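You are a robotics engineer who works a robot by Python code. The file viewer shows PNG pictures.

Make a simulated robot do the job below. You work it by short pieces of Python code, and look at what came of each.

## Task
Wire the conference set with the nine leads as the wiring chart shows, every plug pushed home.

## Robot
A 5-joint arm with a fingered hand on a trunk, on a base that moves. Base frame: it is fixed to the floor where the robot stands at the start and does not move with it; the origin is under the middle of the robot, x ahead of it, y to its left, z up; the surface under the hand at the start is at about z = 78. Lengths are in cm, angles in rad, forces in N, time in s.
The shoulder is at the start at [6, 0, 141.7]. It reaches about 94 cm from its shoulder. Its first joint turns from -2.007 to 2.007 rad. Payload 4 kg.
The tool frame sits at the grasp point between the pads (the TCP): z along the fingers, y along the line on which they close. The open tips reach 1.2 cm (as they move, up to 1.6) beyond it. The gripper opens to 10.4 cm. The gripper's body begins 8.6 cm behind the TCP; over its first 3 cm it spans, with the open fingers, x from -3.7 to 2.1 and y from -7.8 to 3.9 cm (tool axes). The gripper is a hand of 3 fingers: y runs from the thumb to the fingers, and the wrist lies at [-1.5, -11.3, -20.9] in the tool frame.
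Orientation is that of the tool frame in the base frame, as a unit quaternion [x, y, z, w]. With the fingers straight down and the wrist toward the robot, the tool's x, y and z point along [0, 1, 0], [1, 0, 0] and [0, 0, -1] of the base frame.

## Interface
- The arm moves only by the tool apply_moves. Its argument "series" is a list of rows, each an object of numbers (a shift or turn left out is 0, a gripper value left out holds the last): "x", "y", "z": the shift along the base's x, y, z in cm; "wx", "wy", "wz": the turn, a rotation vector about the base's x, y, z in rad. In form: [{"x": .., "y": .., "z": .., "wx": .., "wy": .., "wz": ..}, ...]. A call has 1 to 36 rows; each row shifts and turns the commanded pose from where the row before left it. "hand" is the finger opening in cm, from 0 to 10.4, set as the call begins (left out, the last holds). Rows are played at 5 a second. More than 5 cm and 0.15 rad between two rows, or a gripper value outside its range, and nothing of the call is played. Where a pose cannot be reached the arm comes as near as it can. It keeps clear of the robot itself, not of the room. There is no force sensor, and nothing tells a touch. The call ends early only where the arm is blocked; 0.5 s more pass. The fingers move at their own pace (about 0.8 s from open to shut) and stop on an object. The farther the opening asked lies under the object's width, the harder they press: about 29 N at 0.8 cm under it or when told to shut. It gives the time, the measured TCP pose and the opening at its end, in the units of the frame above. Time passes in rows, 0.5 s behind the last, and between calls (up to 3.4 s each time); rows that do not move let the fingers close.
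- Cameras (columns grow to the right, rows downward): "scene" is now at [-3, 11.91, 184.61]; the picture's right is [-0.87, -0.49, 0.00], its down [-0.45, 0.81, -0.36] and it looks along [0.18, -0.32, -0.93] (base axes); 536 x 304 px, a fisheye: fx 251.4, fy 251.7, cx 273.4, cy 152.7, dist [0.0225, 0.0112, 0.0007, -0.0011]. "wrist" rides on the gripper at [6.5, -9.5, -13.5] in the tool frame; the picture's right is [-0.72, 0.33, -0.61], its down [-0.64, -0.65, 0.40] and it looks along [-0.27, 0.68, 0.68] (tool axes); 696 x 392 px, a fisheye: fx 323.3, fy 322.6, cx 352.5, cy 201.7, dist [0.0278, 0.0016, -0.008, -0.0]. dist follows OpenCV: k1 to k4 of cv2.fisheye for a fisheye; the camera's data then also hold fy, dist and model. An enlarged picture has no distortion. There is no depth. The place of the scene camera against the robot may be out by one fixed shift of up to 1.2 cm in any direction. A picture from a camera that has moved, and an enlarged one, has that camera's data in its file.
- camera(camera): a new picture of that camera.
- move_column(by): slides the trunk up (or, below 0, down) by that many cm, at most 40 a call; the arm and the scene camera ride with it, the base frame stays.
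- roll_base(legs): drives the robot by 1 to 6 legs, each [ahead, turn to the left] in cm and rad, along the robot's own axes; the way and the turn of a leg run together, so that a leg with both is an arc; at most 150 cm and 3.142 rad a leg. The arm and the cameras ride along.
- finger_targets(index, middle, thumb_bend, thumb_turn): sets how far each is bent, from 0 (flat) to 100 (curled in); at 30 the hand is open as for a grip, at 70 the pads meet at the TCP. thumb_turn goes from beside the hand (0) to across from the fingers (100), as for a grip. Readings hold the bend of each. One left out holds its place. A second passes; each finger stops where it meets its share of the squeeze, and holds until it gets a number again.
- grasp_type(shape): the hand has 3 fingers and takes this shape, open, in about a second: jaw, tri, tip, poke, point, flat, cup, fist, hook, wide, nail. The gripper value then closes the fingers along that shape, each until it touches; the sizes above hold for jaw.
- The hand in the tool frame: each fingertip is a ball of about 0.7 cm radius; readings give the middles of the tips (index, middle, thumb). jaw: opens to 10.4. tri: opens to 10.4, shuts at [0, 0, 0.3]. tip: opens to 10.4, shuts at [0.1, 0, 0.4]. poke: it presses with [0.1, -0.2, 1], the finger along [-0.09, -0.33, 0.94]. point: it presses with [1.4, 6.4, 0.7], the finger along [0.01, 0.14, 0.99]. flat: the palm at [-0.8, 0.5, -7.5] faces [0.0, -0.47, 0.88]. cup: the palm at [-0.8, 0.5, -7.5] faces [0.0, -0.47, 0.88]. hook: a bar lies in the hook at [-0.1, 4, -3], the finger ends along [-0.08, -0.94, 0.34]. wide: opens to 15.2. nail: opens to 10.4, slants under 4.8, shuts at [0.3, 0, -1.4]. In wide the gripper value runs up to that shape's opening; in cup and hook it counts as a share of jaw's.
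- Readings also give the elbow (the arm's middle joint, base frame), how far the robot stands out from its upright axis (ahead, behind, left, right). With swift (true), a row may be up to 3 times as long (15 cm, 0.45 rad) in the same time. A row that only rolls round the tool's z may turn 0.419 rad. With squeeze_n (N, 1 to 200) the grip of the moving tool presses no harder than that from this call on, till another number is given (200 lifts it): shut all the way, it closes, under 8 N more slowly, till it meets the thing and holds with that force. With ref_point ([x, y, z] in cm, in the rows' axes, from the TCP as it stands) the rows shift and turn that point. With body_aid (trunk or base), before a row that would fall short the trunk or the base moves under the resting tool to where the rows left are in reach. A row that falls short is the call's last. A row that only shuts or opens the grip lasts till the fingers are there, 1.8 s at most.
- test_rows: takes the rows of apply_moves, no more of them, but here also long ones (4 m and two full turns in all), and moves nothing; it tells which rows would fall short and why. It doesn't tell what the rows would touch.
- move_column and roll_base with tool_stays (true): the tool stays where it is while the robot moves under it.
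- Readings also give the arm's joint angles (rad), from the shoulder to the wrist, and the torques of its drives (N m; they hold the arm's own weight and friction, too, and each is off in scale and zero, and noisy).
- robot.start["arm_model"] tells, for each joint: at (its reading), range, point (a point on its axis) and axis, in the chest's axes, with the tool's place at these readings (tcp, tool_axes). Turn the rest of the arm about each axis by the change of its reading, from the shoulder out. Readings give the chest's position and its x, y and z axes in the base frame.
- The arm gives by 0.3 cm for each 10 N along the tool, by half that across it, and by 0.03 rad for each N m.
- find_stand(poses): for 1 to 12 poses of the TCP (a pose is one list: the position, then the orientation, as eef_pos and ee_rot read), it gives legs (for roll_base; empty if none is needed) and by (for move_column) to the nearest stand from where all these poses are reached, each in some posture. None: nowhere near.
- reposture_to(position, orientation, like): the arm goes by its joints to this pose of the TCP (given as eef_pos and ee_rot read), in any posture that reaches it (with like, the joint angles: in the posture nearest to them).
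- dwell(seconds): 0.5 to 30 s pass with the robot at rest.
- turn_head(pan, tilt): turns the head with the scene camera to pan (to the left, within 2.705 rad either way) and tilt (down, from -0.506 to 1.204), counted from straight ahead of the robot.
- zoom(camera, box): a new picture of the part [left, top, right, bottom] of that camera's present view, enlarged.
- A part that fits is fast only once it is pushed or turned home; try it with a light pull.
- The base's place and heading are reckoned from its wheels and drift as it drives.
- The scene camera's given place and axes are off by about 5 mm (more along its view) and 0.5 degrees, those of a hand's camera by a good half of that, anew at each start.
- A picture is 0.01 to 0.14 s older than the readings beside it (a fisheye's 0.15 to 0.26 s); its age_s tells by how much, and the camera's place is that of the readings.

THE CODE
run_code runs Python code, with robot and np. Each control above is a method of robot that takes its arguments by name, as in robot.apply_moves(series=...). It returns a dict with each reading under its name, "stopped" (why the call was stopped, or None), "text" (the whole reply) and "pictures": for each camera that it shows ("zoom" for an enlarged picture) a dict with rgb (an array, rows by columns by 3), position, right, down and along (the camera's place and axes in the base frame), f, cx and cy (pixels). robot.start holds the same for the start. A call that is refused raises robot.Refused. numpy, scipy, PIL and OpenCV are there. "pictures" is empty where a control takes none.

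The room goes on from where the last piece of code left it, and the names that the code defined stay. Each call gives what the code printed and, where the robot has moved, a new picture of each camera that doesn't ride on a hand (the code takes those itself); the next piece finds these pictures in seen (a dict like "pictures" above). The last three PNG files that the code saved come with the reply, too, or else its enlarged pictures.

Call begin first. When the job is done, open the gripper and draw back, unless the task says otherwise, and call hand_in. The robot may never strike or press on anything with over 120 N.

Request:
begin()

```text
The code runs in /workdir/runs/start0.
time_s: 0.0
eef_pos: [31.05, -13.67, 95.57]
ee_rot: [0.857, 0.454, 0.136, 0.203]
grip_width: 10.38
shape: jaw
bend: [30.0, 30.0, 30.0, 97.0]
fingertips: [[0.54, 5.81, 0.39], [-1.05, 5.92, 0.4], [0.01, -5.9, 0.15]]
joint angles: [0.564, 1.681, 0.0, 2.332, 0.0, -2.011, 0.054]
joint torques: [0.17, -13.28, 0.4, 3.32, -0.18, -0.89, 0.17]
elbow: [34.38, -17.6, 134.14]
trunk travel left (down, up): [-93.0, 6.0]
robot x, y, heading: [0.41, -0.22, 0.004]
stands out: [42.6, 28.6, 32.6, 32.6]
chest position: [0.02, 0.01, 141.66]
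chest axes: [[1.0, 0.0, 0.0], [0.0, 1.0, 0.0], [0.0, 0.0, 1.0]]
head pan, tilt: [-1.061, 1.201]
at 0 s; pictures: scene
```

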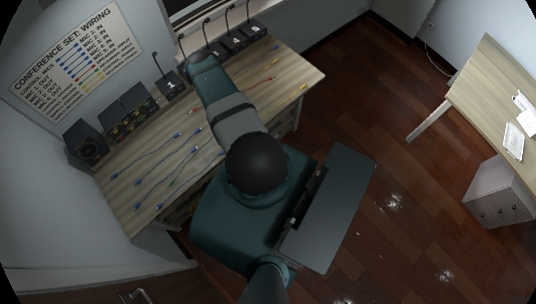

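```python
import json
for k,v in robot.start.items():
    if k not in('pictures',): print(k, v)
print({k:(v if k!='rgb' else v.shape) for k,v in robot.start['pictures']['scene'].items()})
r=robot.zoom(camera='scene',box=[0,0,160,130])
print(r['text'])
print({k:(v if k!='rgb' else v.shape) for k,v in r['pictures']['zoom'].items()})
r=robot.zoom(camera='scene',box=[50,60,230,240])
r=robot.zoom(camera='scene',box=[160,0,340,140])
```

```text
stopped None
text time_s: 0.0
eef_pos: [31.05, -13.67, 95.57]
ee_rot: [0.857, 0.454, 0.136, 0.203]
grip_width: 10.38
shape: jaw
bend: [30.0, 30.0, 30.0, 97.0]
fingertips: [[0.54, 5.81, 0.39], [-1.05, 5.92, 0.4], [0.01, -5.9, 0.15]]
joint angles: [0.564, 1.681, 0.0, 2.332, 0.0, -2.011, 0.054]
joint torques: [0.17, -13.28, 0.4, 3.32, -0.18, -0.89, 0.17]
elbow: [34.38, -17.6, 134.14]
trunk travel left (down, up): [-93.0, 6.0]
robot x, y, heading: [0.41, -0.22, 0.004]
stands out: [42.6, 28.6, 32.6, 32.6]
chest position: [0.02, 0.01, 141.66]
chest axes: [[1.0, 0.0, 0.0], [0.0, 1.0, 0.0], [0.0, 0.0, 1.0]]
head pan, tilt: [-1.061, 1.201]
time_s 0.0
eef_pos [31.05, -13.67, 95.57]
ee_rot [0.857, 0.454, 0.136, 0.203]
grip_width 10.38
shape jaw
bend [30.0, 30.0, 30.0, 97.0]
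fingertips [[0.54, 5.81, 0.39], [-1.05, 5.92, 0.4], [0.01, -5.9, 0.15]]
joint angles [0.564, 1.681, 0.0, 2.332, 0.0, -2.011, 0.054]
joint torques [0.17, -13.28, 0.4, 3.32, -0.18, -0.89, 0.17]
elbow [34.38, -17.6, 134.14]
trunk travel left (down, up) [-93.0, 6.0]
robot x, y, heading [0.41, -0.22, 0.004]
stands out [42.6, 28.6, 32.6, 32.6]
chest position [0.02, 0.01, 141.66]
chest axes [[1.0, 0.0, 0.0], [0.0, 1.0, 0.0], [0.0, 0.0, 1.0]]
head pan, tilt [-1.061, 1.201]
arm_model {'at': [0.56304, 1.68162, 0.0, 2.33176, 0.0, -2.0101, 0.05358], 'range': [[-1.95477, 1.95477], [-0.31416, 2.70526], [0.0, 0.0], [0.03491, 2.56563], [0.0, 0.0], [-2.00713, 2.00713], [-3.00197, 3.00197]], 'point': [[6.0, 0.0, -9.99], [6.0, 0.0, 0.01], [14.55, -5.4, -1.12], [34.17, -17.79, -7.46], [28.86, -14.43, -17.62], [13.25, -4.58, -33.14], [18.62, -7.97, -36.07]], 'axis': [[0.0, 0.0, -1.0], [0.5338, 0.8456, 0.0], [0.0, 0.0, 0.0], [0.5338, 0.8456, 0.0], [0.0, 0.0, 0.0], [0.5338, 0.8456, 0.0], [0.7677, -0.4846, -0.4192]], 'slides': [False, False, False, False, False, False, False], 'tcp': [31.0, -13.78, -46.13], 'tool_axes': [[0.552, 0.8324, 0.0487], [0.7219, -0.5063, 0.4718], [0.4173, -0.2253, -0.8804]]}
{'position': array([ -3.  ,  11.91, 184.61]), 'right': array([-0.8733, -0.4872,  0.    ]), 'down': array([-0.4541,  0.8139, -0.3624]), 'along': array([ 0.1765, -0.3165, -0.932 ]), 'f': 251.4, 'cx': 273.4, 'cy': 152.7, 'fy': 251.7, 'dist': array([ 0.0225,  0.0112,  0.0007, -0.0011]), 'model': 'fisheye', 'age_s': 0.242, 'rgb': (304, 536, 3)}
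1.04 times; it has an f, cx and cy of its own
{'position': array([ -3.  ,  11.91, 184.61]), 'right': array([-0.8733, -0.4872,  0.    ]), 'down': array([-0.4541,  0.8139, -0.3624]), 'along': array([ 0.1765, -0.3165, -0.932 ]), 'f': 261.7, 'cx': 561.1, 'cy': 561.1, 'age_s': 0.242, 'rgb': (536, 536, 3)}
at 0 s; pictures: 002_zoom.png, 003_zoom.png, 004_zoom.png
```

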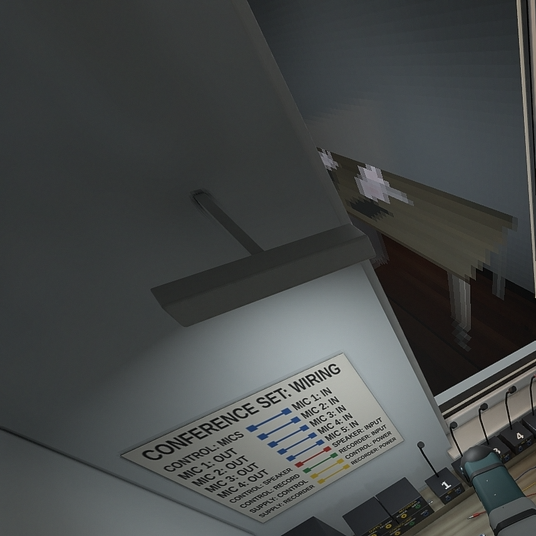

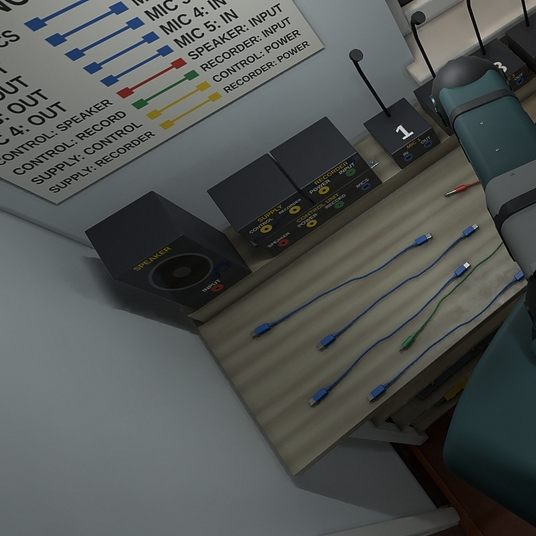

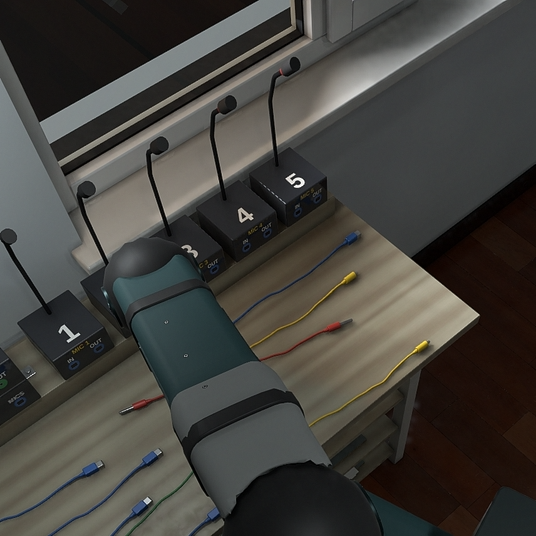

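```python
from PIL import Image
import cv2
from scipy.spatial.transform import Rotation as Rot
def save(p,name,scale=1):
    im=Image.fromarray(p['rgb'] if isinstance(p,dict) else p)
    if scale!=1: im=im.resize((int(im.width*scale),int(im.height*scale)),Image.LANCZOS)
    im.save(name)
r=robot.zoom(camera='scene',box=[30,20,130,120])
save(r['pictures']['zoom'],'a.png',1.5)
r=robot.camera(camera='wrist')
print(r['text'])
print({k:(v if k!='rgb' else v.shape) for k,v in r['pictures']['wrist'].items()})
save(r['pictures']['wrist'],'b.png',1.5)
save(robot.start['pictures']['scene'],'c.png',2)
```

```text
taken
{'position': array([ 22.08,  -0.59, 103.34]), 'right': array([-0.4178, -0.6256,  0.6589]), 'down': array([-0.656, -0.294, -0.695]), 'along': array([ 0.6286, -0.7226, -0.2876]), 'f': 323.3, 'cx': 352.5, 'cy': 201.7, 'fy': 322.6, 'dist': array([ 0.0278,  0.0016, -0.008 , -0.    ]), 'model': 'fisheye', 'age_s': 0.188, 'rgb': (392, 696, 3)}
at 0 s; pictures: a.png, b.png, c.png
```

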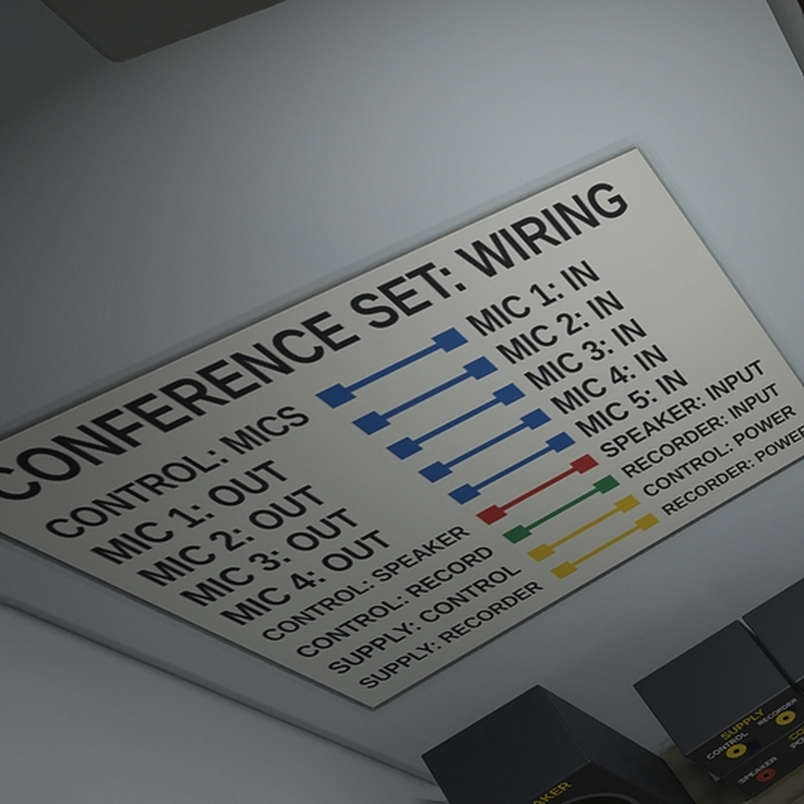

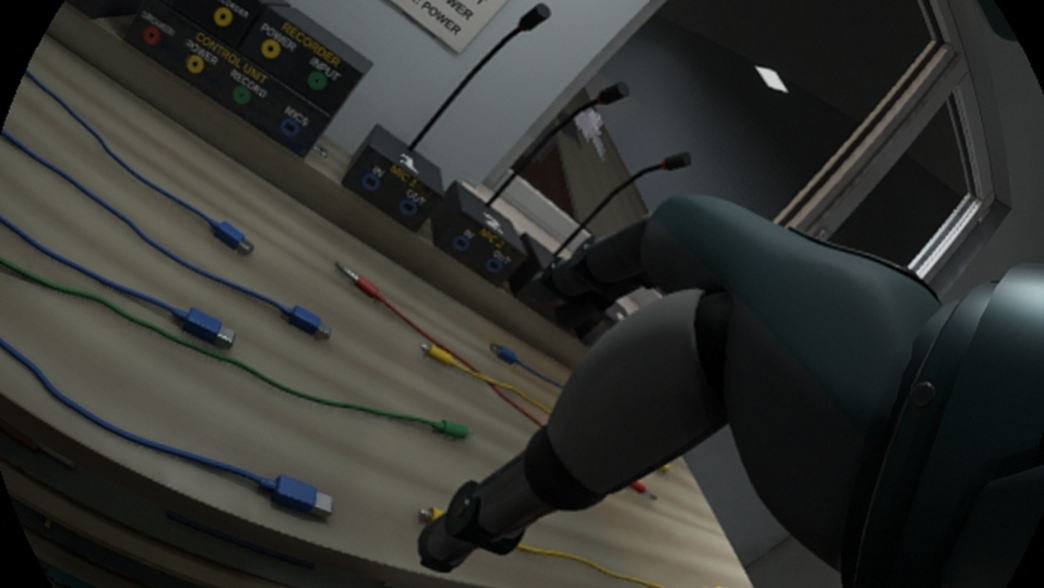

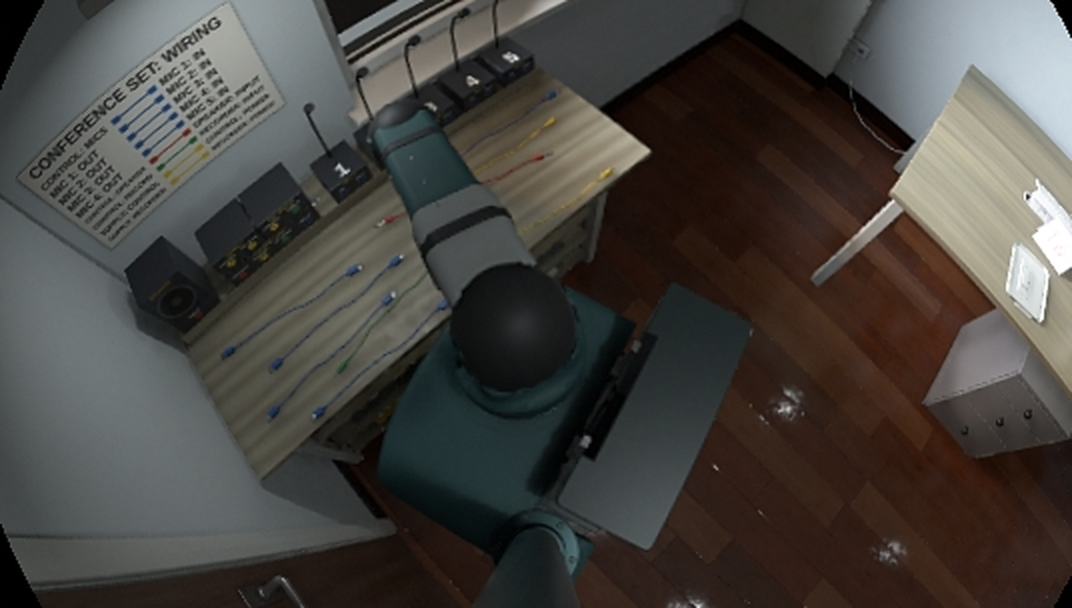

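```python
import time, os
print(os.getcwd())
np.set_printoptions(precision=3,suppress=True,linewidth=160)
def ray(p,u,v):
    x=(u-p['cx'])/p['f']; y=(v-p['cy'])/p.get('fy',p['f'])
    if p.get('model')=='fisheye':
        k=p['dist']; td=np.hypot(x,y); t=td
        for i in range(20):
            f=t*(1+k[0]*t**2+k[1]*t**4+k[2]*t**6+k[3]*t**8)-td
            df=1+3*k[0]*t**2+5*k[1]*t**4+7*k[2]*t**6+9*k[3]*t**8
            t-=f/df
        s=np.sin(t)/max(td,1e-9); d=np.array([x*s,y*s,np.cos(t)])
    else: d=np.array([x,y,1.])
    d=d[0]*p['right']+d[1]*p['down']+d[2]*p['along']
    return d/np.linalg.norm(d)
def proj(p,P):
    P=np.asarray(P,float); d=P-p['position']
    x,y,z=d@p['right'],d@p['down'],d@p['along']
    if p.get('model')=='fisheye':
        k=p['dist']; r=np.hypot(x,y); t=np.arctan2(r,z)
        td=t*(1+k[0]*t**2+k[1]*t**4+k[2]*t**6+k[3]*t**8)
        x=x/np.maximum(r,1e-9)*td; y=y/np.maximum(r,1e-9)*td
    else: x=x/z;y=y/z
    return np.stack([p['cx']+p['f']*x,p['cy']+p.get('fy',p['f'])*y],-1)
def onz(p,u,v,z):
    d=ray(p,u,v); return p['position']+d*(z-p['position'][2])/d[2]
S0=robot.start['pictures']['scene']
for n,(u,v) in dict(FL=(262,480),FR=(651,153),BL=(183,340),BR=(535,66)).items():
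    print(n,onz(S0,u/2,v/2,78))
for n,(u,v) in dict(wallcorner=(742,18),wl=(392,525),wl2=(335,462),wr=(600,115),desk2leg=(815,285),cab=(975,457),cab2=(925,403)).items():
    print(n,onz(S0,u/2,v/2,0))
print(onz(S0,893/2,195/2,75))
print([m for m in dir(robot) if not m.startswith('_')])
```

```text
/workdir/runs/start0
FL [53.143 44.656 78.   ]
FR [ 14.096 -76.648  78.   ]
BL [96.324 31.067 78.   ]
BR [ 58.539 -91.009  78.   ]
wallcorner [  19.174 -278.823    0.   ]
wl [39.446 51.629  0.   ]
wl2 [71.227 44.24  -0.   ]
wr [  57.877 -150.682    0.   ]
desk2leg [ -66.452 -116.705    0.   ]
cab [-175.387  -81.326    0.   ]
cab2 [-137.474  -92.079    0.   ]
[ -58.42  -109.987   75.   ]
['Refused', 'start']
at 0 s; pictures: none, as the robot has not moved
```

```python
AM=robot.start['arm_model']
JI=[0,1,3,5,6]
Q0=np.array(AM['at'])[JI]; RNG=np.array(AM['range'])[JI]
PT=np.array(AM['point'])[JI]; AX=np.array(AM['axis'])[JI]; AX=AX/np.linalg.norm(AX,axis=1)[:,None]
TCP0=np.array(AM['tcp']); RT0=Rot.from_matrix(np.array(AM['tool_axes']).T).as_matrix()
def fk(q,full=False):
    R=np.eye(3); t=np.zeros(3); pts=[]
    for i in range(5):
        pts.append(R@PT[i]+t)
        Ri=Rot.from_rotvec(AX[i]*(q[i]-Q0[i])).as_matrix()
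        ti=PT[i]-Ri@PT[i]
        t=R@ti+t; R=R@Ri
    if full: return R@TCP0+t,R@RT0,pts
    return R@TCP0+t,R@RT0
for q in ([0,0,0,0,0],[0,np.pi/2,0,0,0],[0,np.pi/2,np.pi/2,0,0]):
    p,R,pts=fk(np.array(q),True); print(q,p,'\n',R.T,'\n',np.array(pts))
print(np.linalg.norm(PT[2]-PT[1]),np.linalg.norm(PT[3]-PT[2]), RT0.T@(PT[3]-TCP0), RT0.T@AX[4])
r=robot.turn_head(pan=-0.311,tilt=1.0)
print(r['text']); print(r['pictures'].keys())
```

```text
[0, 0, 0, 0, 0] [ 9.533  1.506 92.943] 
 [[ 0.     1.    -0.   ]
 [-0.799  0.     0.602]
 [ 0.602  0.     0.799]] 
 [[ 6.     0.    -9.99 ]
 [ 6.     0.     0.01 ]
 [ 9.739 -0.006 33.949]
 [ 6.002 -0.003 69.412]
 [ 6.001 -0.003 76.406]]
[0, 1.5707963267948966, 0, 0, 0] [98.933  1.501 -3.523] 
 [[ 0.     1.     0.   ]
 [ 0.602 -0.     0.799]
 [ 0.799  0.    -0.602]] 
 [[ 6.     0.    -9.99 ]
 [ 6.     0.     0.01 ]
 [39.939 -0.008 -3.729]
 [75.402 -0.007  0.008]
 [82.396 -0.007  0.009]]
[0, 1.5707963267948966, 1.5707963267948966, 0, 0] [ 40.146   1.504 -62.724] 
 [[ 0.     1.     0.   ]
 [ 0.799 -0.    -0.602]
 [-0.602  0.    -0.799]] 
 [[  6.      0.     -9.99 ]
 [  6.      0.      0.01 ]
 [ 39.939  -0.008  -3.729]
 [ 43.676  -0.005 -39.193]
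 [ 43.678  -0.005 -46.187]]
34.14430992127385 35.6596817147882 [ -1.508 -11.343 -20.917] [-0.     0.602  0.799]
time_s: 1.5
eef_pos: [31.05, -13.67, 95.57]
ee_rot: [0.857, 0.454, 0.136, 0.203]
grip_width: 10.38
shape: jaw
bend: [30.0, 30.0, 30.0, 97.0]
fingertips: [[0.54, 5.81, 0.39], [-1.05, 5.92, 0.4], [0.01, -5.9, 0.15]]
joint angles: [0.564, 1.681, 0.0, 2.332, 0.0, -2.011, 0.054]
joint torques: [0.16, -13.2, 0.35, 3.31, -0.19, -0.9, 0.14]
elbow: [34.38, -17.6, 134.14]
trunk travel left (down, up): [-93.0, 6.0]
robot x, y, heading: [0.41, -0.22, 0.004]
stands out: [42.6, 28.6, 32.6, 32.6]
chest position: [0.02, 0.01, 141.66]
chest axes: [[1.0, 0.0, 0.0], [0.0, 1.0, 0.0], [0.0, 0.0, 1.0]]
head pan, tilt: [-0.309, 0.998]
dict_keys([])
at 2 s; pictures: scene
```

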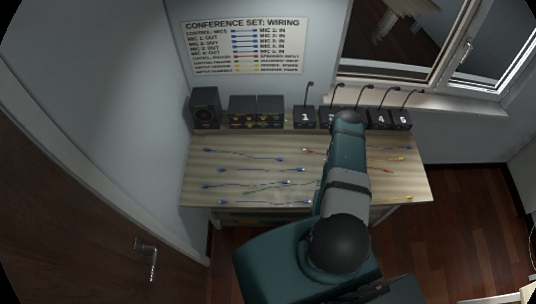

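```python
ST={}
def upd(r):
    for k in ('eef_pos','ee_rot','grip_width','shape','bend','fingertips','joint angles','joint torques','elbow','robot x, y, heading','chest position','chest axes','stands out','head pan, tilt','time_s','trunk travel left (down, up)'):
        if k in r: ST[k]=r[k]
    return r
upd(r)
def curq(): return np.array(ST['joint angles'])[JI]
def curpose(): return np.array(ST['eef_pos']),Rot.from_quat(ST['ee_rot']).as_matrix()
def chest():
    h=ST['robot x, y, heading'][2]
    A=np.array(ST['chest axes']).T
    return np.array(ST['chest position']),Rot.from_matrix(A).as_matrix()
def fkw(q):
    c,A=chest(); p,R=fk(q); return c+A@p,A@R
def rows_from(poses,start=None):
    p0,R0=start if start else curpose(); rows=[]
    for p,R in poses:
        d=p-p0; w=Rot.from_matrix(R@R0.T).as_rotvec()
        rows.append(dict(x=float(d[0]),y=float(d[1]),z=float(d[2]),wx=float(w[0]),wy=float(w[1]),wz=float(w[2])))
        p0,R0=p,R
    return rows
def qpath(q0,q1,ds=3.5,da=0.11):
    L=0;A=0;pp,RR=fk(q0)
    for s in np.linspace(0,1,21)[1:]:
        p,R=fk(q0+(q1-q0)*s); L=max(L,np.linalg.norm(p-pp)*20); A=max(A,Rot.from_matrix(R@RR.T).magnitude()*20); pp,RR=p,R
    n=int(max(1,np.ceil(L/ds),np.ceil(A/da)))
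    return [q0+(q1-q0)*(i+1)/n for i in range(n)]
def brief():
    print('t',ST['time_s'],'pos',ST['eef_pos'],'rot',ST['ee_rot'],'q',curq(),'w',ST['grip_width'],'base',ST['robot x, y, heading'],'chest',ST['chest position'])
q0=curq(); q1=q0.copy(); q1[0]=1.75
print(fkw(q0)[0],curpose()[0])
rows=rows_from([fkw(q) for q in qpath(q0,q1)],start=fkw(q0))
t=robot.test_rows(series=rows); print(t['text'])
r=upd(robot.apply_moves(series=rows)); print(r['text']); print(r['pictures'].keys())
r=robot.zoom(camera='scene',box=[185,75,295,140]); Z1=r['pictures']['zoom']; print(r['text'],Z1['rgb'].shape); save(Z1,'a.png',2)
r=robot.zoom(camera='scene',box=[285,80,425,140]); Z2=r['pictures']['zoom']; print(r['text']); save(Z2,'b.png',2)
r=robot.zoom(camera='scene',box=[175,80,440,230]); Z3=r['pictures']['zoom']; print(r['text']); save(Z3,'c.png',2)
```

```text
[ 31.034 -13.81   95.567] [ 31.05 -13.67  95.57]
every row is in reach
fingertips at the last pose, as now bent (base frame): [[2.0, -33.6, 98.1], [0.3, -33.4, 97.9], [3.7, -23.4, 92.6]]
time_s: 4.9
eef_pos: [2.73, -28.17, 95.77]
ee_rot: [0.965, -0.102, 0.0, 0.243]
grip_width: 10.38
shape: jaw
bend: [30.0, 30.0, 30.0, 97.0]
fingertips: [[0.54, 5.81, 0.39], [-1.05, 5.92, 0.4], [0.01, -5.9, 0.15]]
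joint angles: [1.747, 1.679, 0.0, 2.34, 0.0, -2.014, 0.054]
joint torques: [-0.05, -12.89, 0.43, 3.32, -0.2, -0.88, 0.13]
elbow: [0.07, -32.83, 134.21]
joints allow a turn about the tool's z of: [0.0, 0.0]
trunk travel left (down, up): [-93.0, 6.0]
robot x, y, heading: [0.41, -0.22, 0.004]
stands out: [28.6, 28.6, 32.6, 40.5]
chest position: [0.01, 0.01, 141.66]
chest axes: [[1.0, 0.0, 0.0001], [0.0, 1.0, 0.0], [-0.0001, 0.0, 1.0]]
head pan, tilt: [-0.309, 0.998]
dict_keys([])
4.58 times; it has an f, cx and cy of its own (536, 536, 3)
3.26 times; it has an f, cx and cy of its own
1.75 times; it has an f, cx and cy of its own
at 5 s; pictures: scene, a.png, b.png, c.png
```

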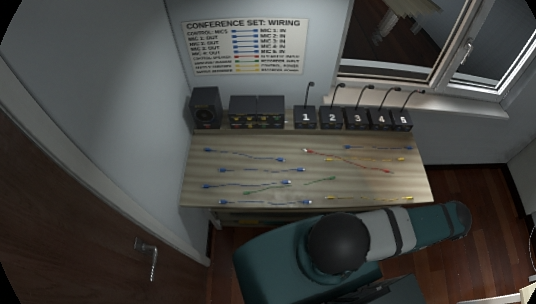

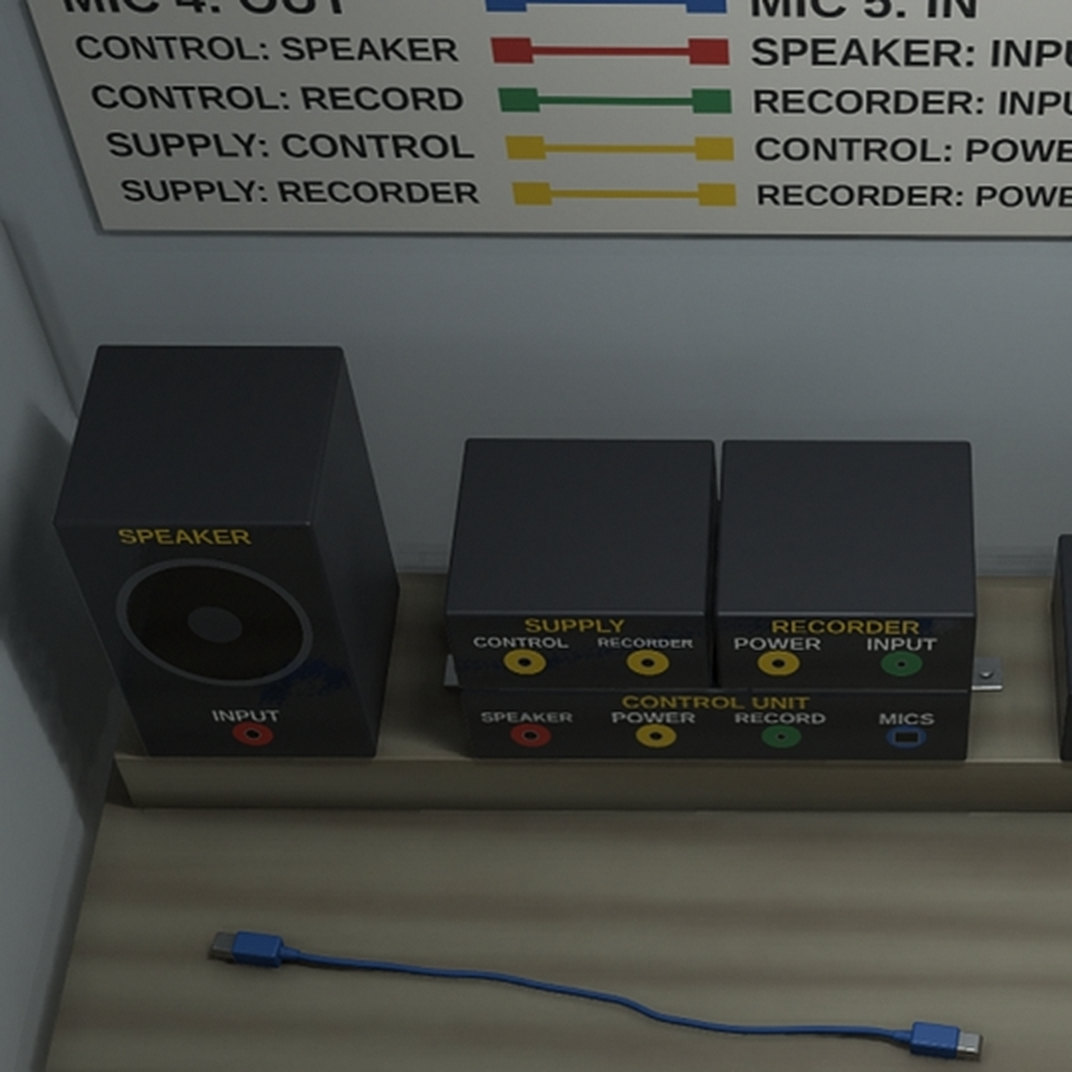

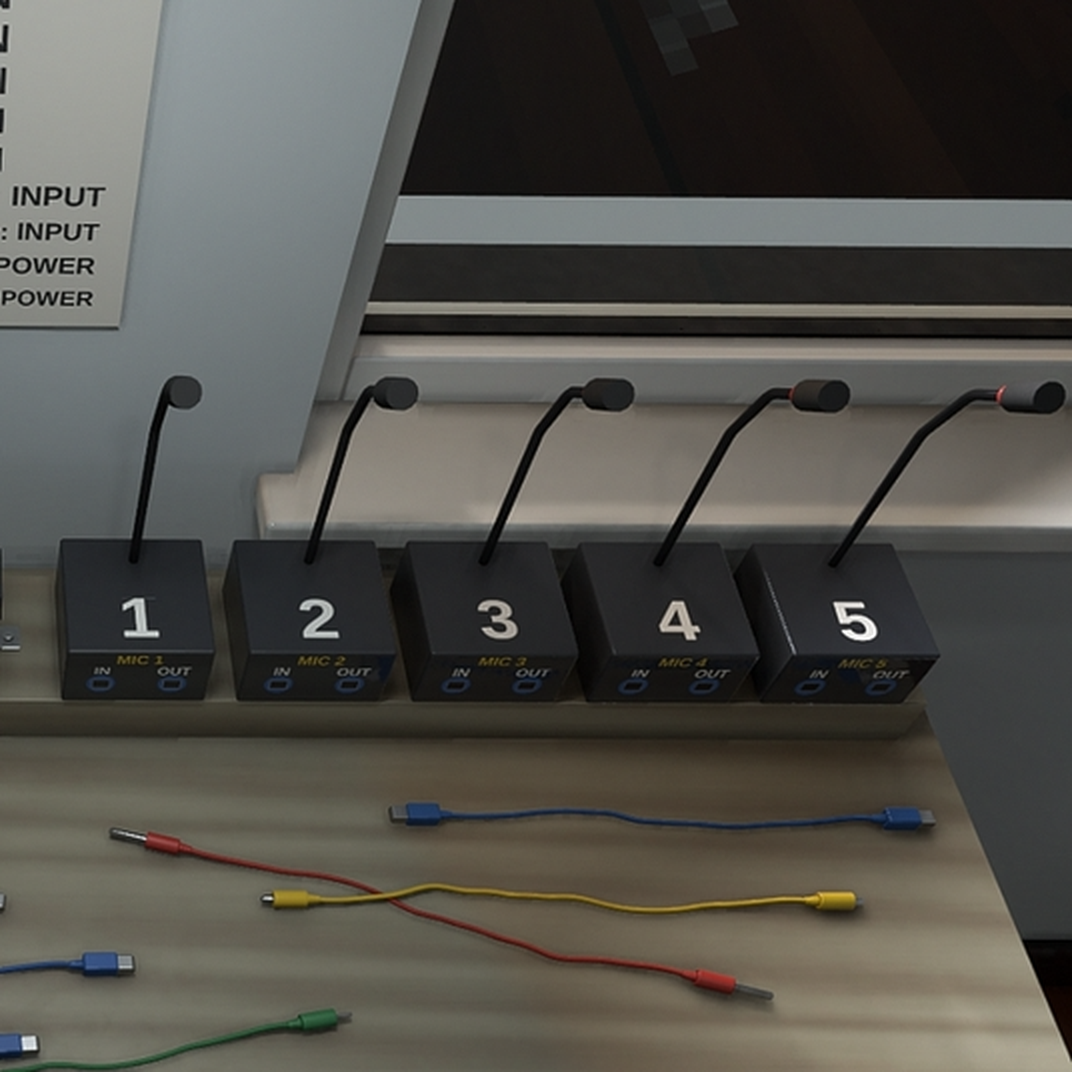

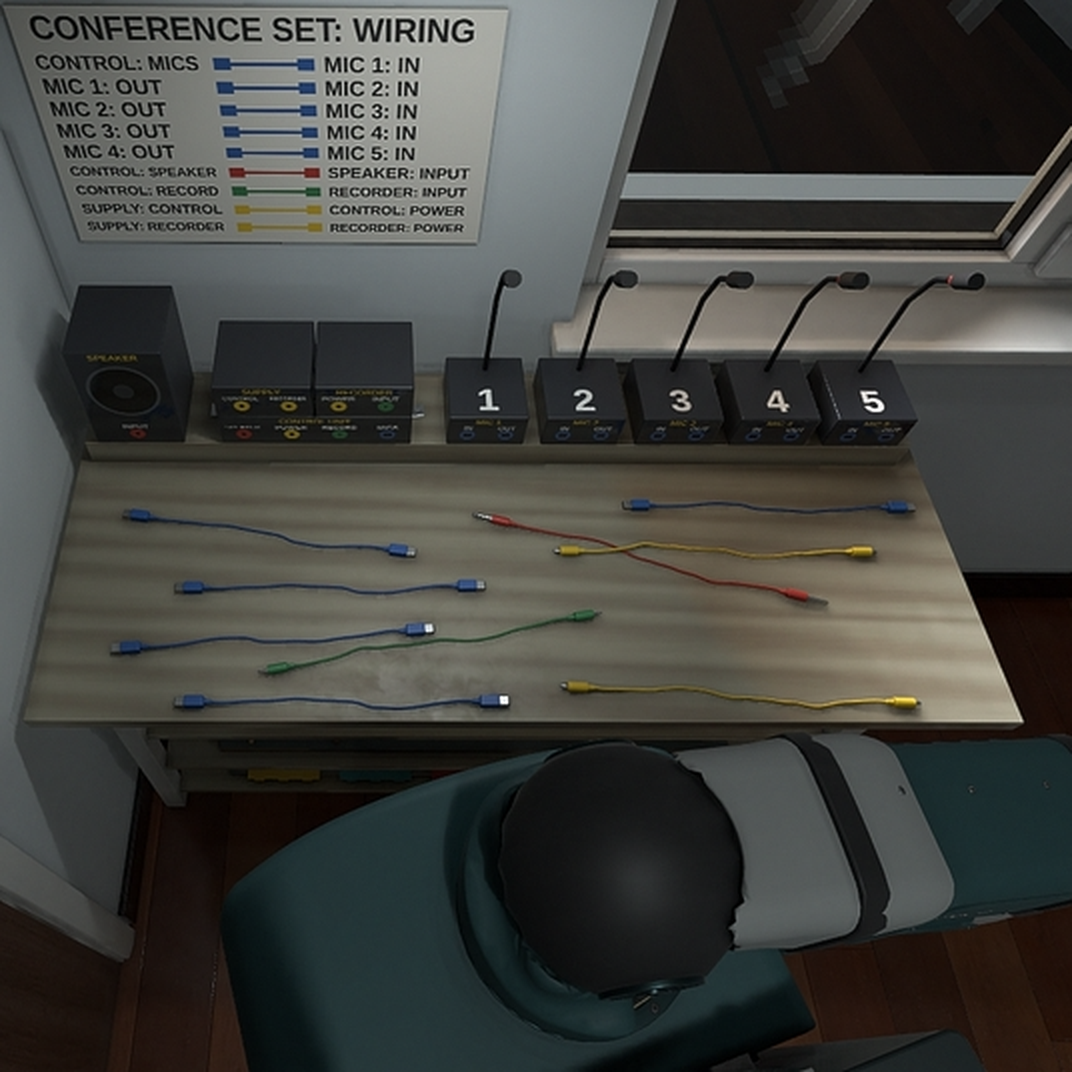

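```python
def zoomat(cam,full,P,half):
    u,v=proj(full,P) if len(P)==3 else P
    H,W=full['rgb'].shape[:2]
    box=[float(max(0,u-half)),float(max(0,v-half)),float(min(W,u+half)),float(min(H,v+half))]
    return robot.zoom(camera=cam,box=[int(round(b)) for b in box])['pictures']['zoom']
def snap(cam): return robot.camera(camera=cam)['pictures'][cam]
SA=snap('scene')
ZA=[zoomat('scene',SA,(u,118),42) for u in (225,262,318,380)]
ZAp=[zoomat('scene',SA,(u,175),42) for u in (225,300,380)]
r=upd(robot.move_column(by=-35)); brief()
r=upd(robot.turn_head(pan=-0.311,tilt=0.65))
SB=snap('scene')
print(SA['position'],SB['position'])
save(np.hstack([z['rgb'] for z in ZAp]),'a.png',1.2)
```

```text
t 10.1 pos [2.54, -28.19, 60.9] rot [0.964, -0.102, -0.001, 0.244] q [ 1.749  1.679  2.339 -2.014  0.052] w 10.38 base [0.41, -0.22, 0.004] chest [-0.03, -0.02, 106.88]
[  1.42  14.9  186.02] [  3.44  14.25 154.3 ]
at 11 s; pictures: scene, a.png
```

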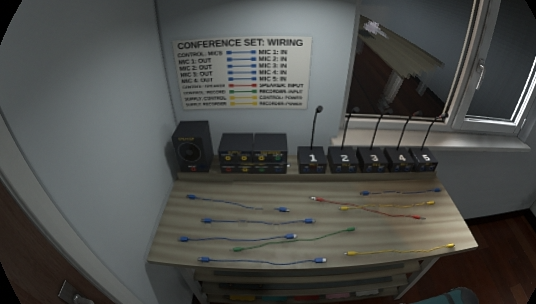

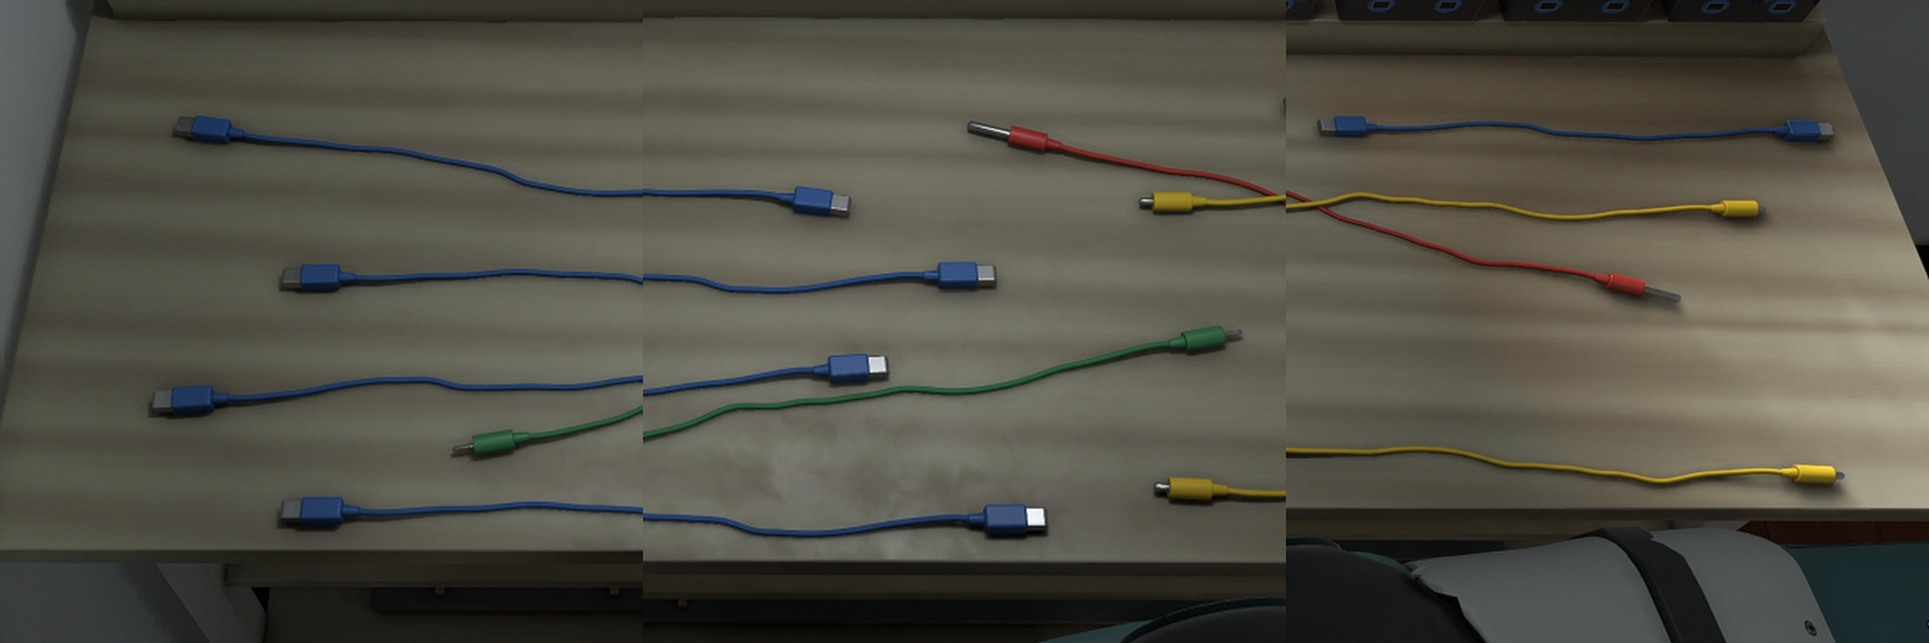

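```python
ZB=[zoomat('scene',SB,(u,160),42) for u in (215,262,335,400)]
ZBp=[zoomat('scene',SB,(u,225),46) for u in (215,300,400)]
def grid(img,step=50,scale=2):
    im=np.array(Image.fromarray(img).resize((img.shape[1]*scale,img.shape[0]*scale),Image.LANCZOS))
    return im
def gain(img,g=1.6): return np.clip((img/255.)**0.8*255*g/1.2,0,255).astype(np.uint8)
save(gain(np.vstack([np.hstack([z['rgb'] for z in ZB[:2]]),np.hstack([z['rgb'] for z in ZB[2:]])])),'a.png')
save(gain(np.vstack([np.hstack([z['rgb'] for z in ZA[:2]]),np.hstack([z['rgb'] for z in ZA[2:]])])),'b.png')
save(gain(np.hstack([z['rgb'] for z in ZBp])),'c.png')
```

```text
at 11 s; pictures: a.png, b.png, c.png
```

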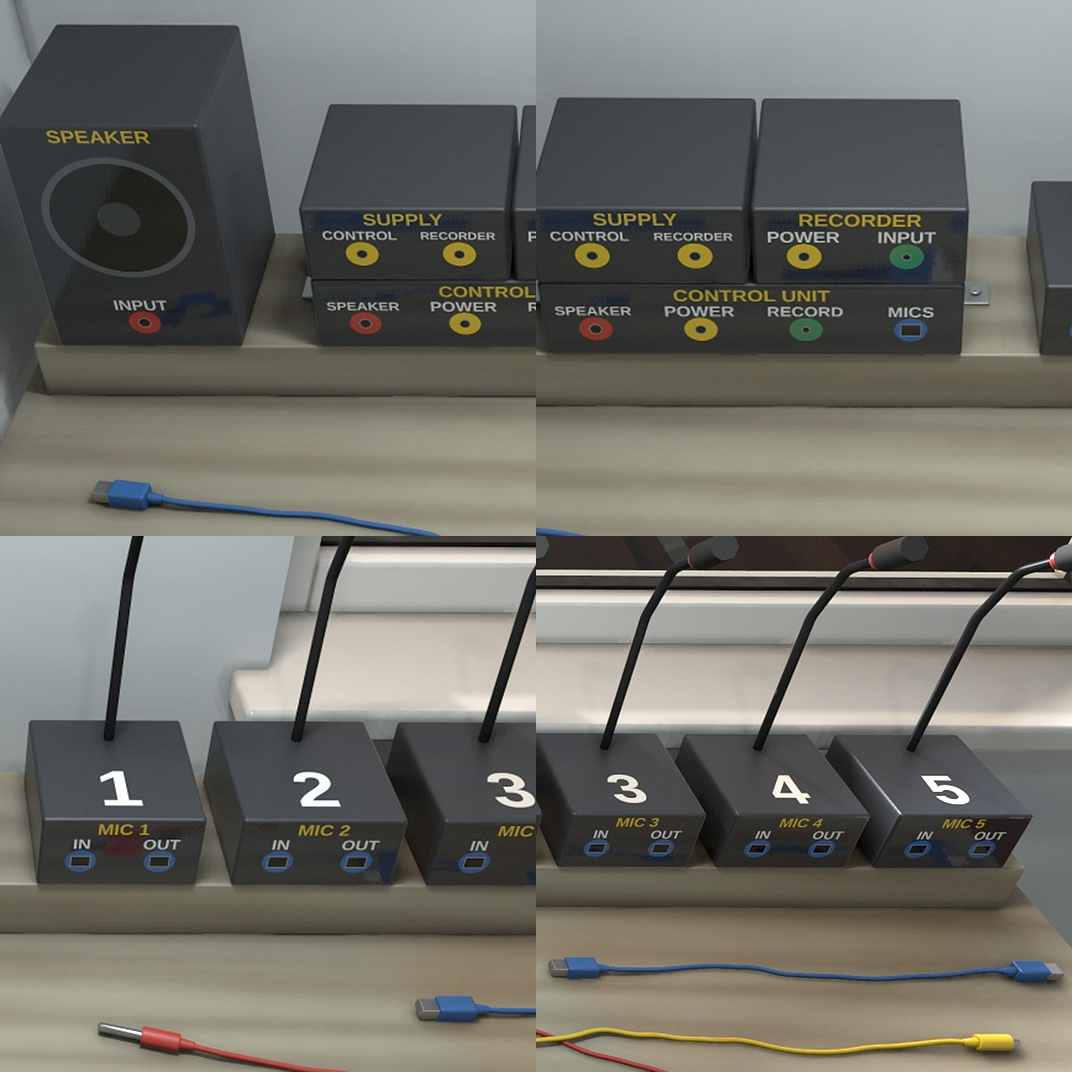

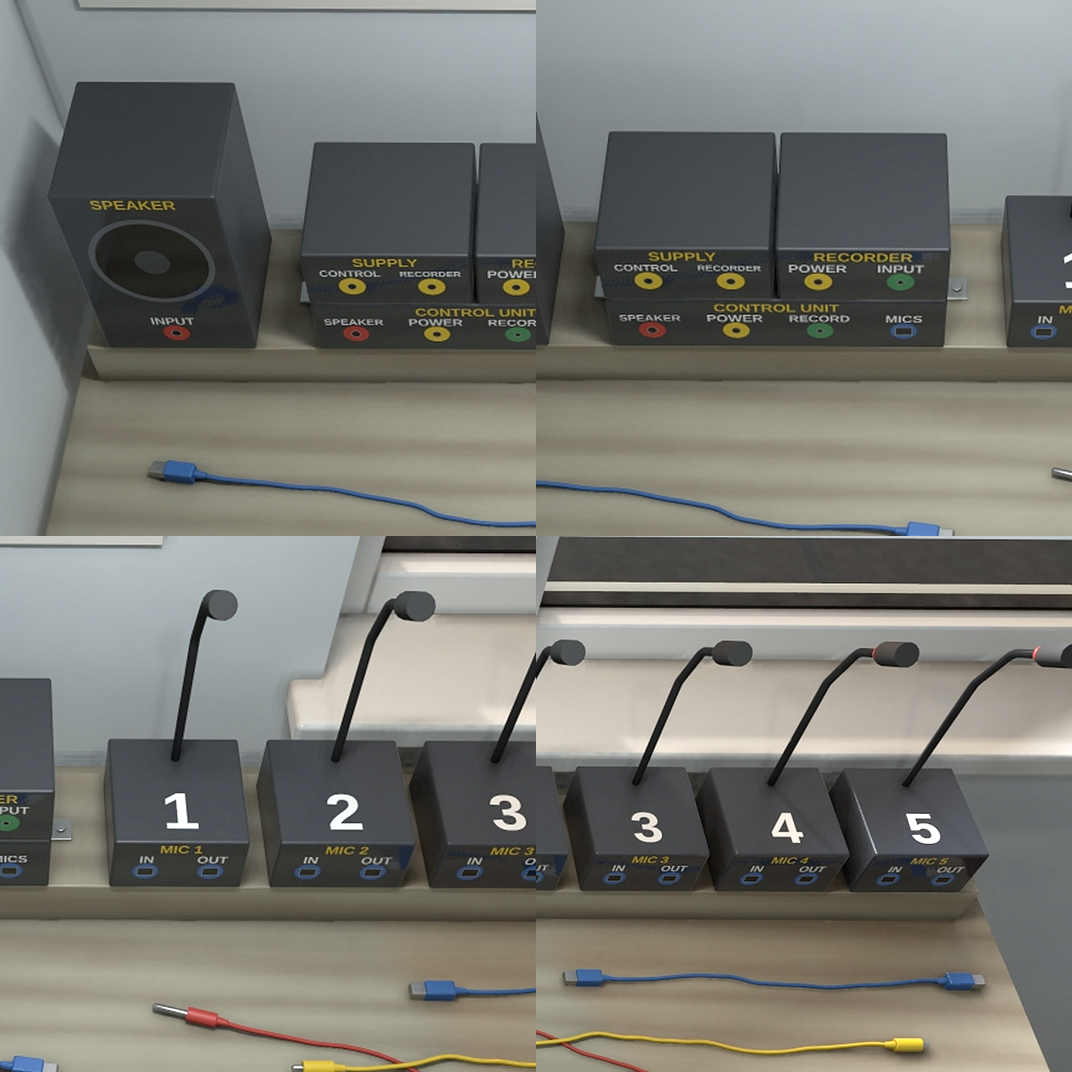

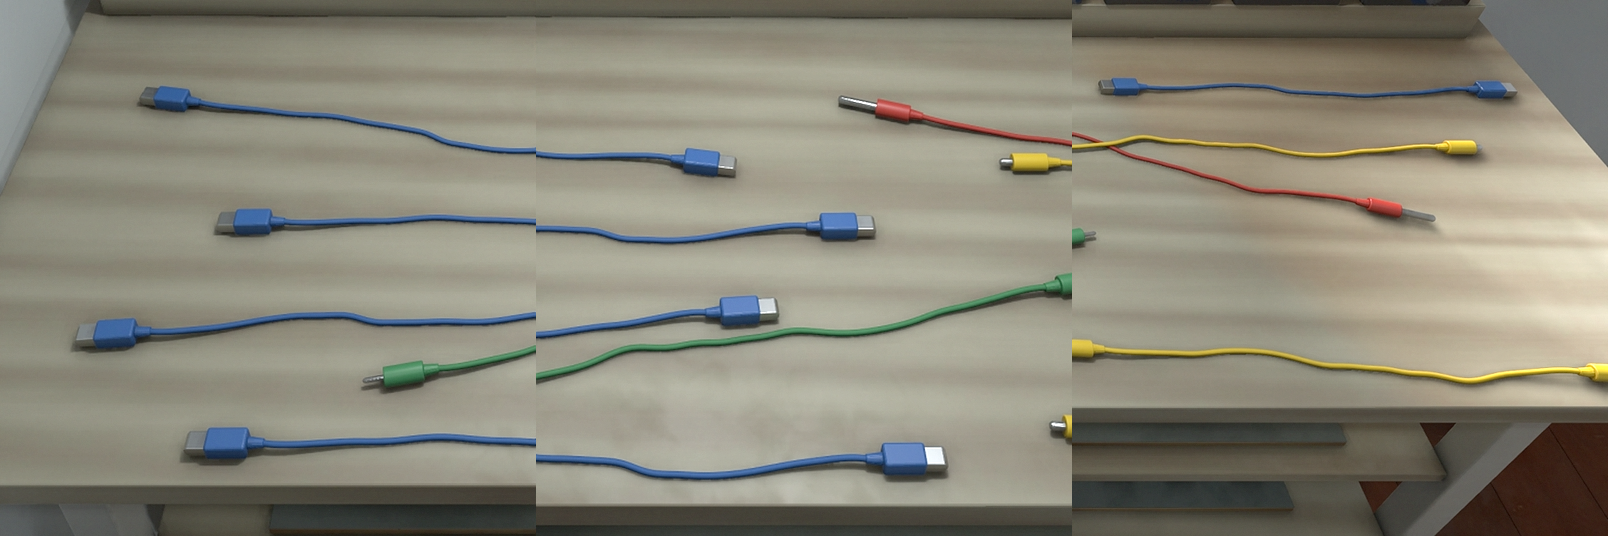

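```python
def tri(obs):
    A=np.zeros((3,3));b=np.zeros(3)
    for p,u,v in obs:
        d=ray(p,u,v);M=np.eye(3)-np.outer(d,d);A+=M;b+=M@p['position']
    X=np.linalg.solve(A,b)
    e=[np.linalg.norm(np.cross(X-p['position'],ray(p,u,v))) for p,u,v in obs]
    return X,max(e)
def mos(Z,x,y): return (Z[(x>=536)+2*(y>=536)],x%536,y%536)
pts=dict(SPK=((145,322),(176,333)),C_SPK=((596,329),(652,330)),C_PWR=((701,329),(736,330)),C_REC=((806,329),(820,330)),C_MIC=((911,330),(903,331)),
 S_CTL=((592,256),(648,281)),S_REC=((695,256),(731,281)),R_PWR=((804,257),(818,282)),R_IN=((907,257),(900,282)),
 M1I=((80,861),(145,872)),M1O=((160,861),(210,872)),M2I=((277,862),(309,872)),M2O=((356,862),(373,873)),M3I=((597,848),(616,878)),M3O=((660,849),(668,879)),M4I=((759,849),(752,879)),M4O=((821,849),(805,879)),M5I=((919,849),(889,879)),M5O=((982,849),(942,880)),
 head3=((723,549),(571,652)),head4=((912,549),(738,653)),neck3=((605,748),(638,783)),riserR=((1001,907),(963,919)),riserRtop=((1022,867),(979,891)),spk_tl=((57,26),(77,82)),spk_tr=((202,125),(209,197)),m1tr=((204,820),(248,843)),rec_tr=((968,211),(950,251)))
W={}
for k,(b,a) in pts.items():
    W[k],e=tri([mos(ZB,*b),mos(ZA,*a)]); print(k,W[k],round(e,2))
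P=np.array([W[k] for k in list(pts)[:19]])
c=P[:,:2].mean(0); _,_,V=np.linalg.svd(P[:,:2]-c); u=V[0]*np.sign(-V[0][1]); print(u,np.arctan2(u[0],-u[1]))
TH=np.arctan2(u[0],-u[1])
U=np.array([u[0],u[1],0]);Vv=np.array([-u[1],u[0],0])
for k in W: print(k,np.round([W[k]@U,W[k]@Vv,W[k][2]],2))
def mos3(Z,x,y,s=1): x/=s;y/=s; return (Z[int(x//536)],x%536,y)
pl=dict(B1L=((171,98),(211,128)),B1R=((703,162),(813,200)),B2L=((253,221),(321,277)),B2R=((839,225),(958,274)),B3L=((116,333),(193,400)),B3R=((740,310),(849,367)),B4L=((227,442),(322,511)),B4R=((905,459),(1006,519)),B5L=((1126,86),(1351,126)),B5R=((1490,90),(1803,130)),
 GL=((404,374),(493,442)),RL=((893,111),(1028,138)),RR=((1385,208),(1626,285)),Y1L=((1030,163),(1173,202)),Y1R=((1462,148),(1741,208)))
for k,(b,a) in pl.items():
    X,e=tri([mos3(ZBp,*b),mos3(ZAp,*a,1.2)]); print(k,np.round([X@U,X@Vv,X[2]],2),round(e,2))
for n,(x,y) in dict(FL=(25,720),FR=(1023,722)).items():
    X=onz(Z3,x/2,y/2,78);print(n,X@U,X@Vv)
```

```text
SPK [87.579 22.793 86.783] 0.11
C_SPK [82.848  8.259 86.74 ] 0.08
C_PWR [80.694  1.711 86.797] 0.06
C_REC [78.563 -4.833 86.834] 0.03
C_MIC [ 76.349 -11.299  86.871] 0.05
S_CTL [82.844  7.844 92.737] 0.06
S_REC [80.807  1.633 92.781] 0.03
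R_PWR [78.599 -4.879 92.797] 0.04
R_IN [ 76.607 -11.044  92.814] 0.05
M1I [ 72.614 -22.083  87.023] 0.03
M1O [ 70.922 -27.309  87.044] 0.0
M2I [ 68.83  -35.439  86.489] 0.12
M2O [ 66.873 -40.402  86.795] 0.1
M3I [ 64.679 -48.598  86.352] 0.16
M3O [ 62.873 -53.459  86.467] 0.11
M4I [ 60.358 -61.514  86.406] 0.11
M4O [ 58.813 -66.637  86.313] 0.13
M5I [ 56.38  -74.803  86.136] 0.16
M5O [ 54.516 -79.525  86.416] 0.18
head3 [ 51.358 -30.123 127.246] 5.04
head4 [ 48.901 -40.778 126.554] 4.59
neck3 [ 72.864 -54.297  89.864] 0.19
riserR [ 54.255 -86.756  77.553] 0.44
riserRtop [ 53.908 -85.244  83.245] 0.27
spk_tl [102.179  24.882 102.561] 0.07
spk_tr [ 86.331  16.63  102.548] 0.39
m1tr [ 70.48  -30.011  90.367] 0.04
rec_tr [ 75.52  -14.648  96.384] 0.01
[-0.306 -0.952] -0.31113428869290893
SPK [-48.51  76.4   86.78]
C_SPK [-33.23  76.34  86.74]
C_PWR [-26.33  76.3   86.8 ]
C_REC [-19.45  76.27  86.83]
C_MIC [-12.62  76.14  86.87]
S_CTL [-32.83  76.46  92.74]
S_REC [-26.29  76.43  92.78]
R_PWR [-19.42  76.32  92.8 ]
R_IN [-12.94  76.31  92.81]
M1I [-1.21 75.89 87.02]
M1O [ 4.29 75.88 87.04]
M2I [12.67 76.37 86.49]
M2O [17.99 76.03 86.8 ]
M3I [26.46 76.45 86.35]
M3O [31.64 76.22 86.47]
M4I [40.08 76.29 86.41]
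M4O [45.43 76.39 86.31]
M5I [53.95 76.57 86.14]
M5O [59.02 76.24 86.42]
head3 [ 12.95  58.11 127.25]
head4 [ 23.85  59.04 126.55]
neck3 [29.38 85.99 89.86]
riserR [65.98 78.21 77.55]
riserRtop [64.65 77.42 83.25]
spk_tl [-54.97  89.66 102.56]
spk_tr [-42.26  77.1  102.55]
m1tr [ 6.99 76.28 90.37]
rec_tr [-9.18 76.38 96.38]
B1L [-48.46  66.94  79.85] 0.05
B1R [-11.03  60.73  80.31] 0.07
B2L [-39.19  54.73  80.32] 0.09
B2R [-1.78 54.9  80.71] 0.01
B3L [-46.45  45.95  80.  ] 0.15
B3R [-8.99 48.17 80.81] 0.04
B4L [-37.2   38.26  80.48] 0.16
B4R [-0.   37.77 81.71] 0.0
B5L [24.13 68.51 80.3 ] 0.09
B5R [62.23 69.17 78.96] 0.18
GL [-26.93  42.83  80.44] 0.14
RL [ 3.66 65.89 80.03] 0.02
RR [43.23 54.03 79.79] 0.15
Y1L [12.87 60.7  80.23] 0.08
Y1R [54.55 61.28 79.36] 0.13
FL -59.15379042925076 36.59799082217074
FR 68.43039757036983 36.52290457701145
at 11 s; pictures: none, as the robot has not moved
```

```python
Z0=dict(x=0)
def hand(w,n=1,**kw):
    return upd(robot.apply_moves(series=[dict(x=0,hand=float(w))]+[dict(x=0)]*(n-1),**kw))
ims=[]
for sh in ('tip','nail','tri','jaw'):
    r=upd(robot.grasp_type(shape=sh)); print(sh,r['bend'],r['fingertips'])
    for w in (6,4,3,2,1.2,0):
        r=hand(w); print('  ',w,r['grip_width'],r['bend'],r['fingertips'])
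        if w==2:
            p=snap('wrist'); ims.append(p['rgb'])
save(gain(np.vstack([np.hstack(ims[:2]),np.hstack(ims[2:])]),1.8),'a.png')
```

```text
tip [31.0, 90.0, 30.0, 97.0] [[0.09, 5.8, 0.35], [-0.83, -0.3, -4.18], [0.01, -5.9, 0.15]]
Traceback (most recent call last):
  File "code9", line 9, in <module>
    r=hand(w); print('  ',w,r['grip_width'],r['bend'],r['fingertips'])
  File "code9", line 4, in hand
    return upd(robot.apply_moves(series=[dict(x=0,hand=float(w))]+[dict(x=0)]*(n-1),**kw))
               ~~~~~~~~~~~~~~~~~^^^^^^^^^^^^^^^^^^^^^^^^^^^^^^^^^^^^^^^^^^^^^^^^^^^^^^^^^
Refused: a row must be an object with the names that the interface gives
at 12 s; pictures: scene
```

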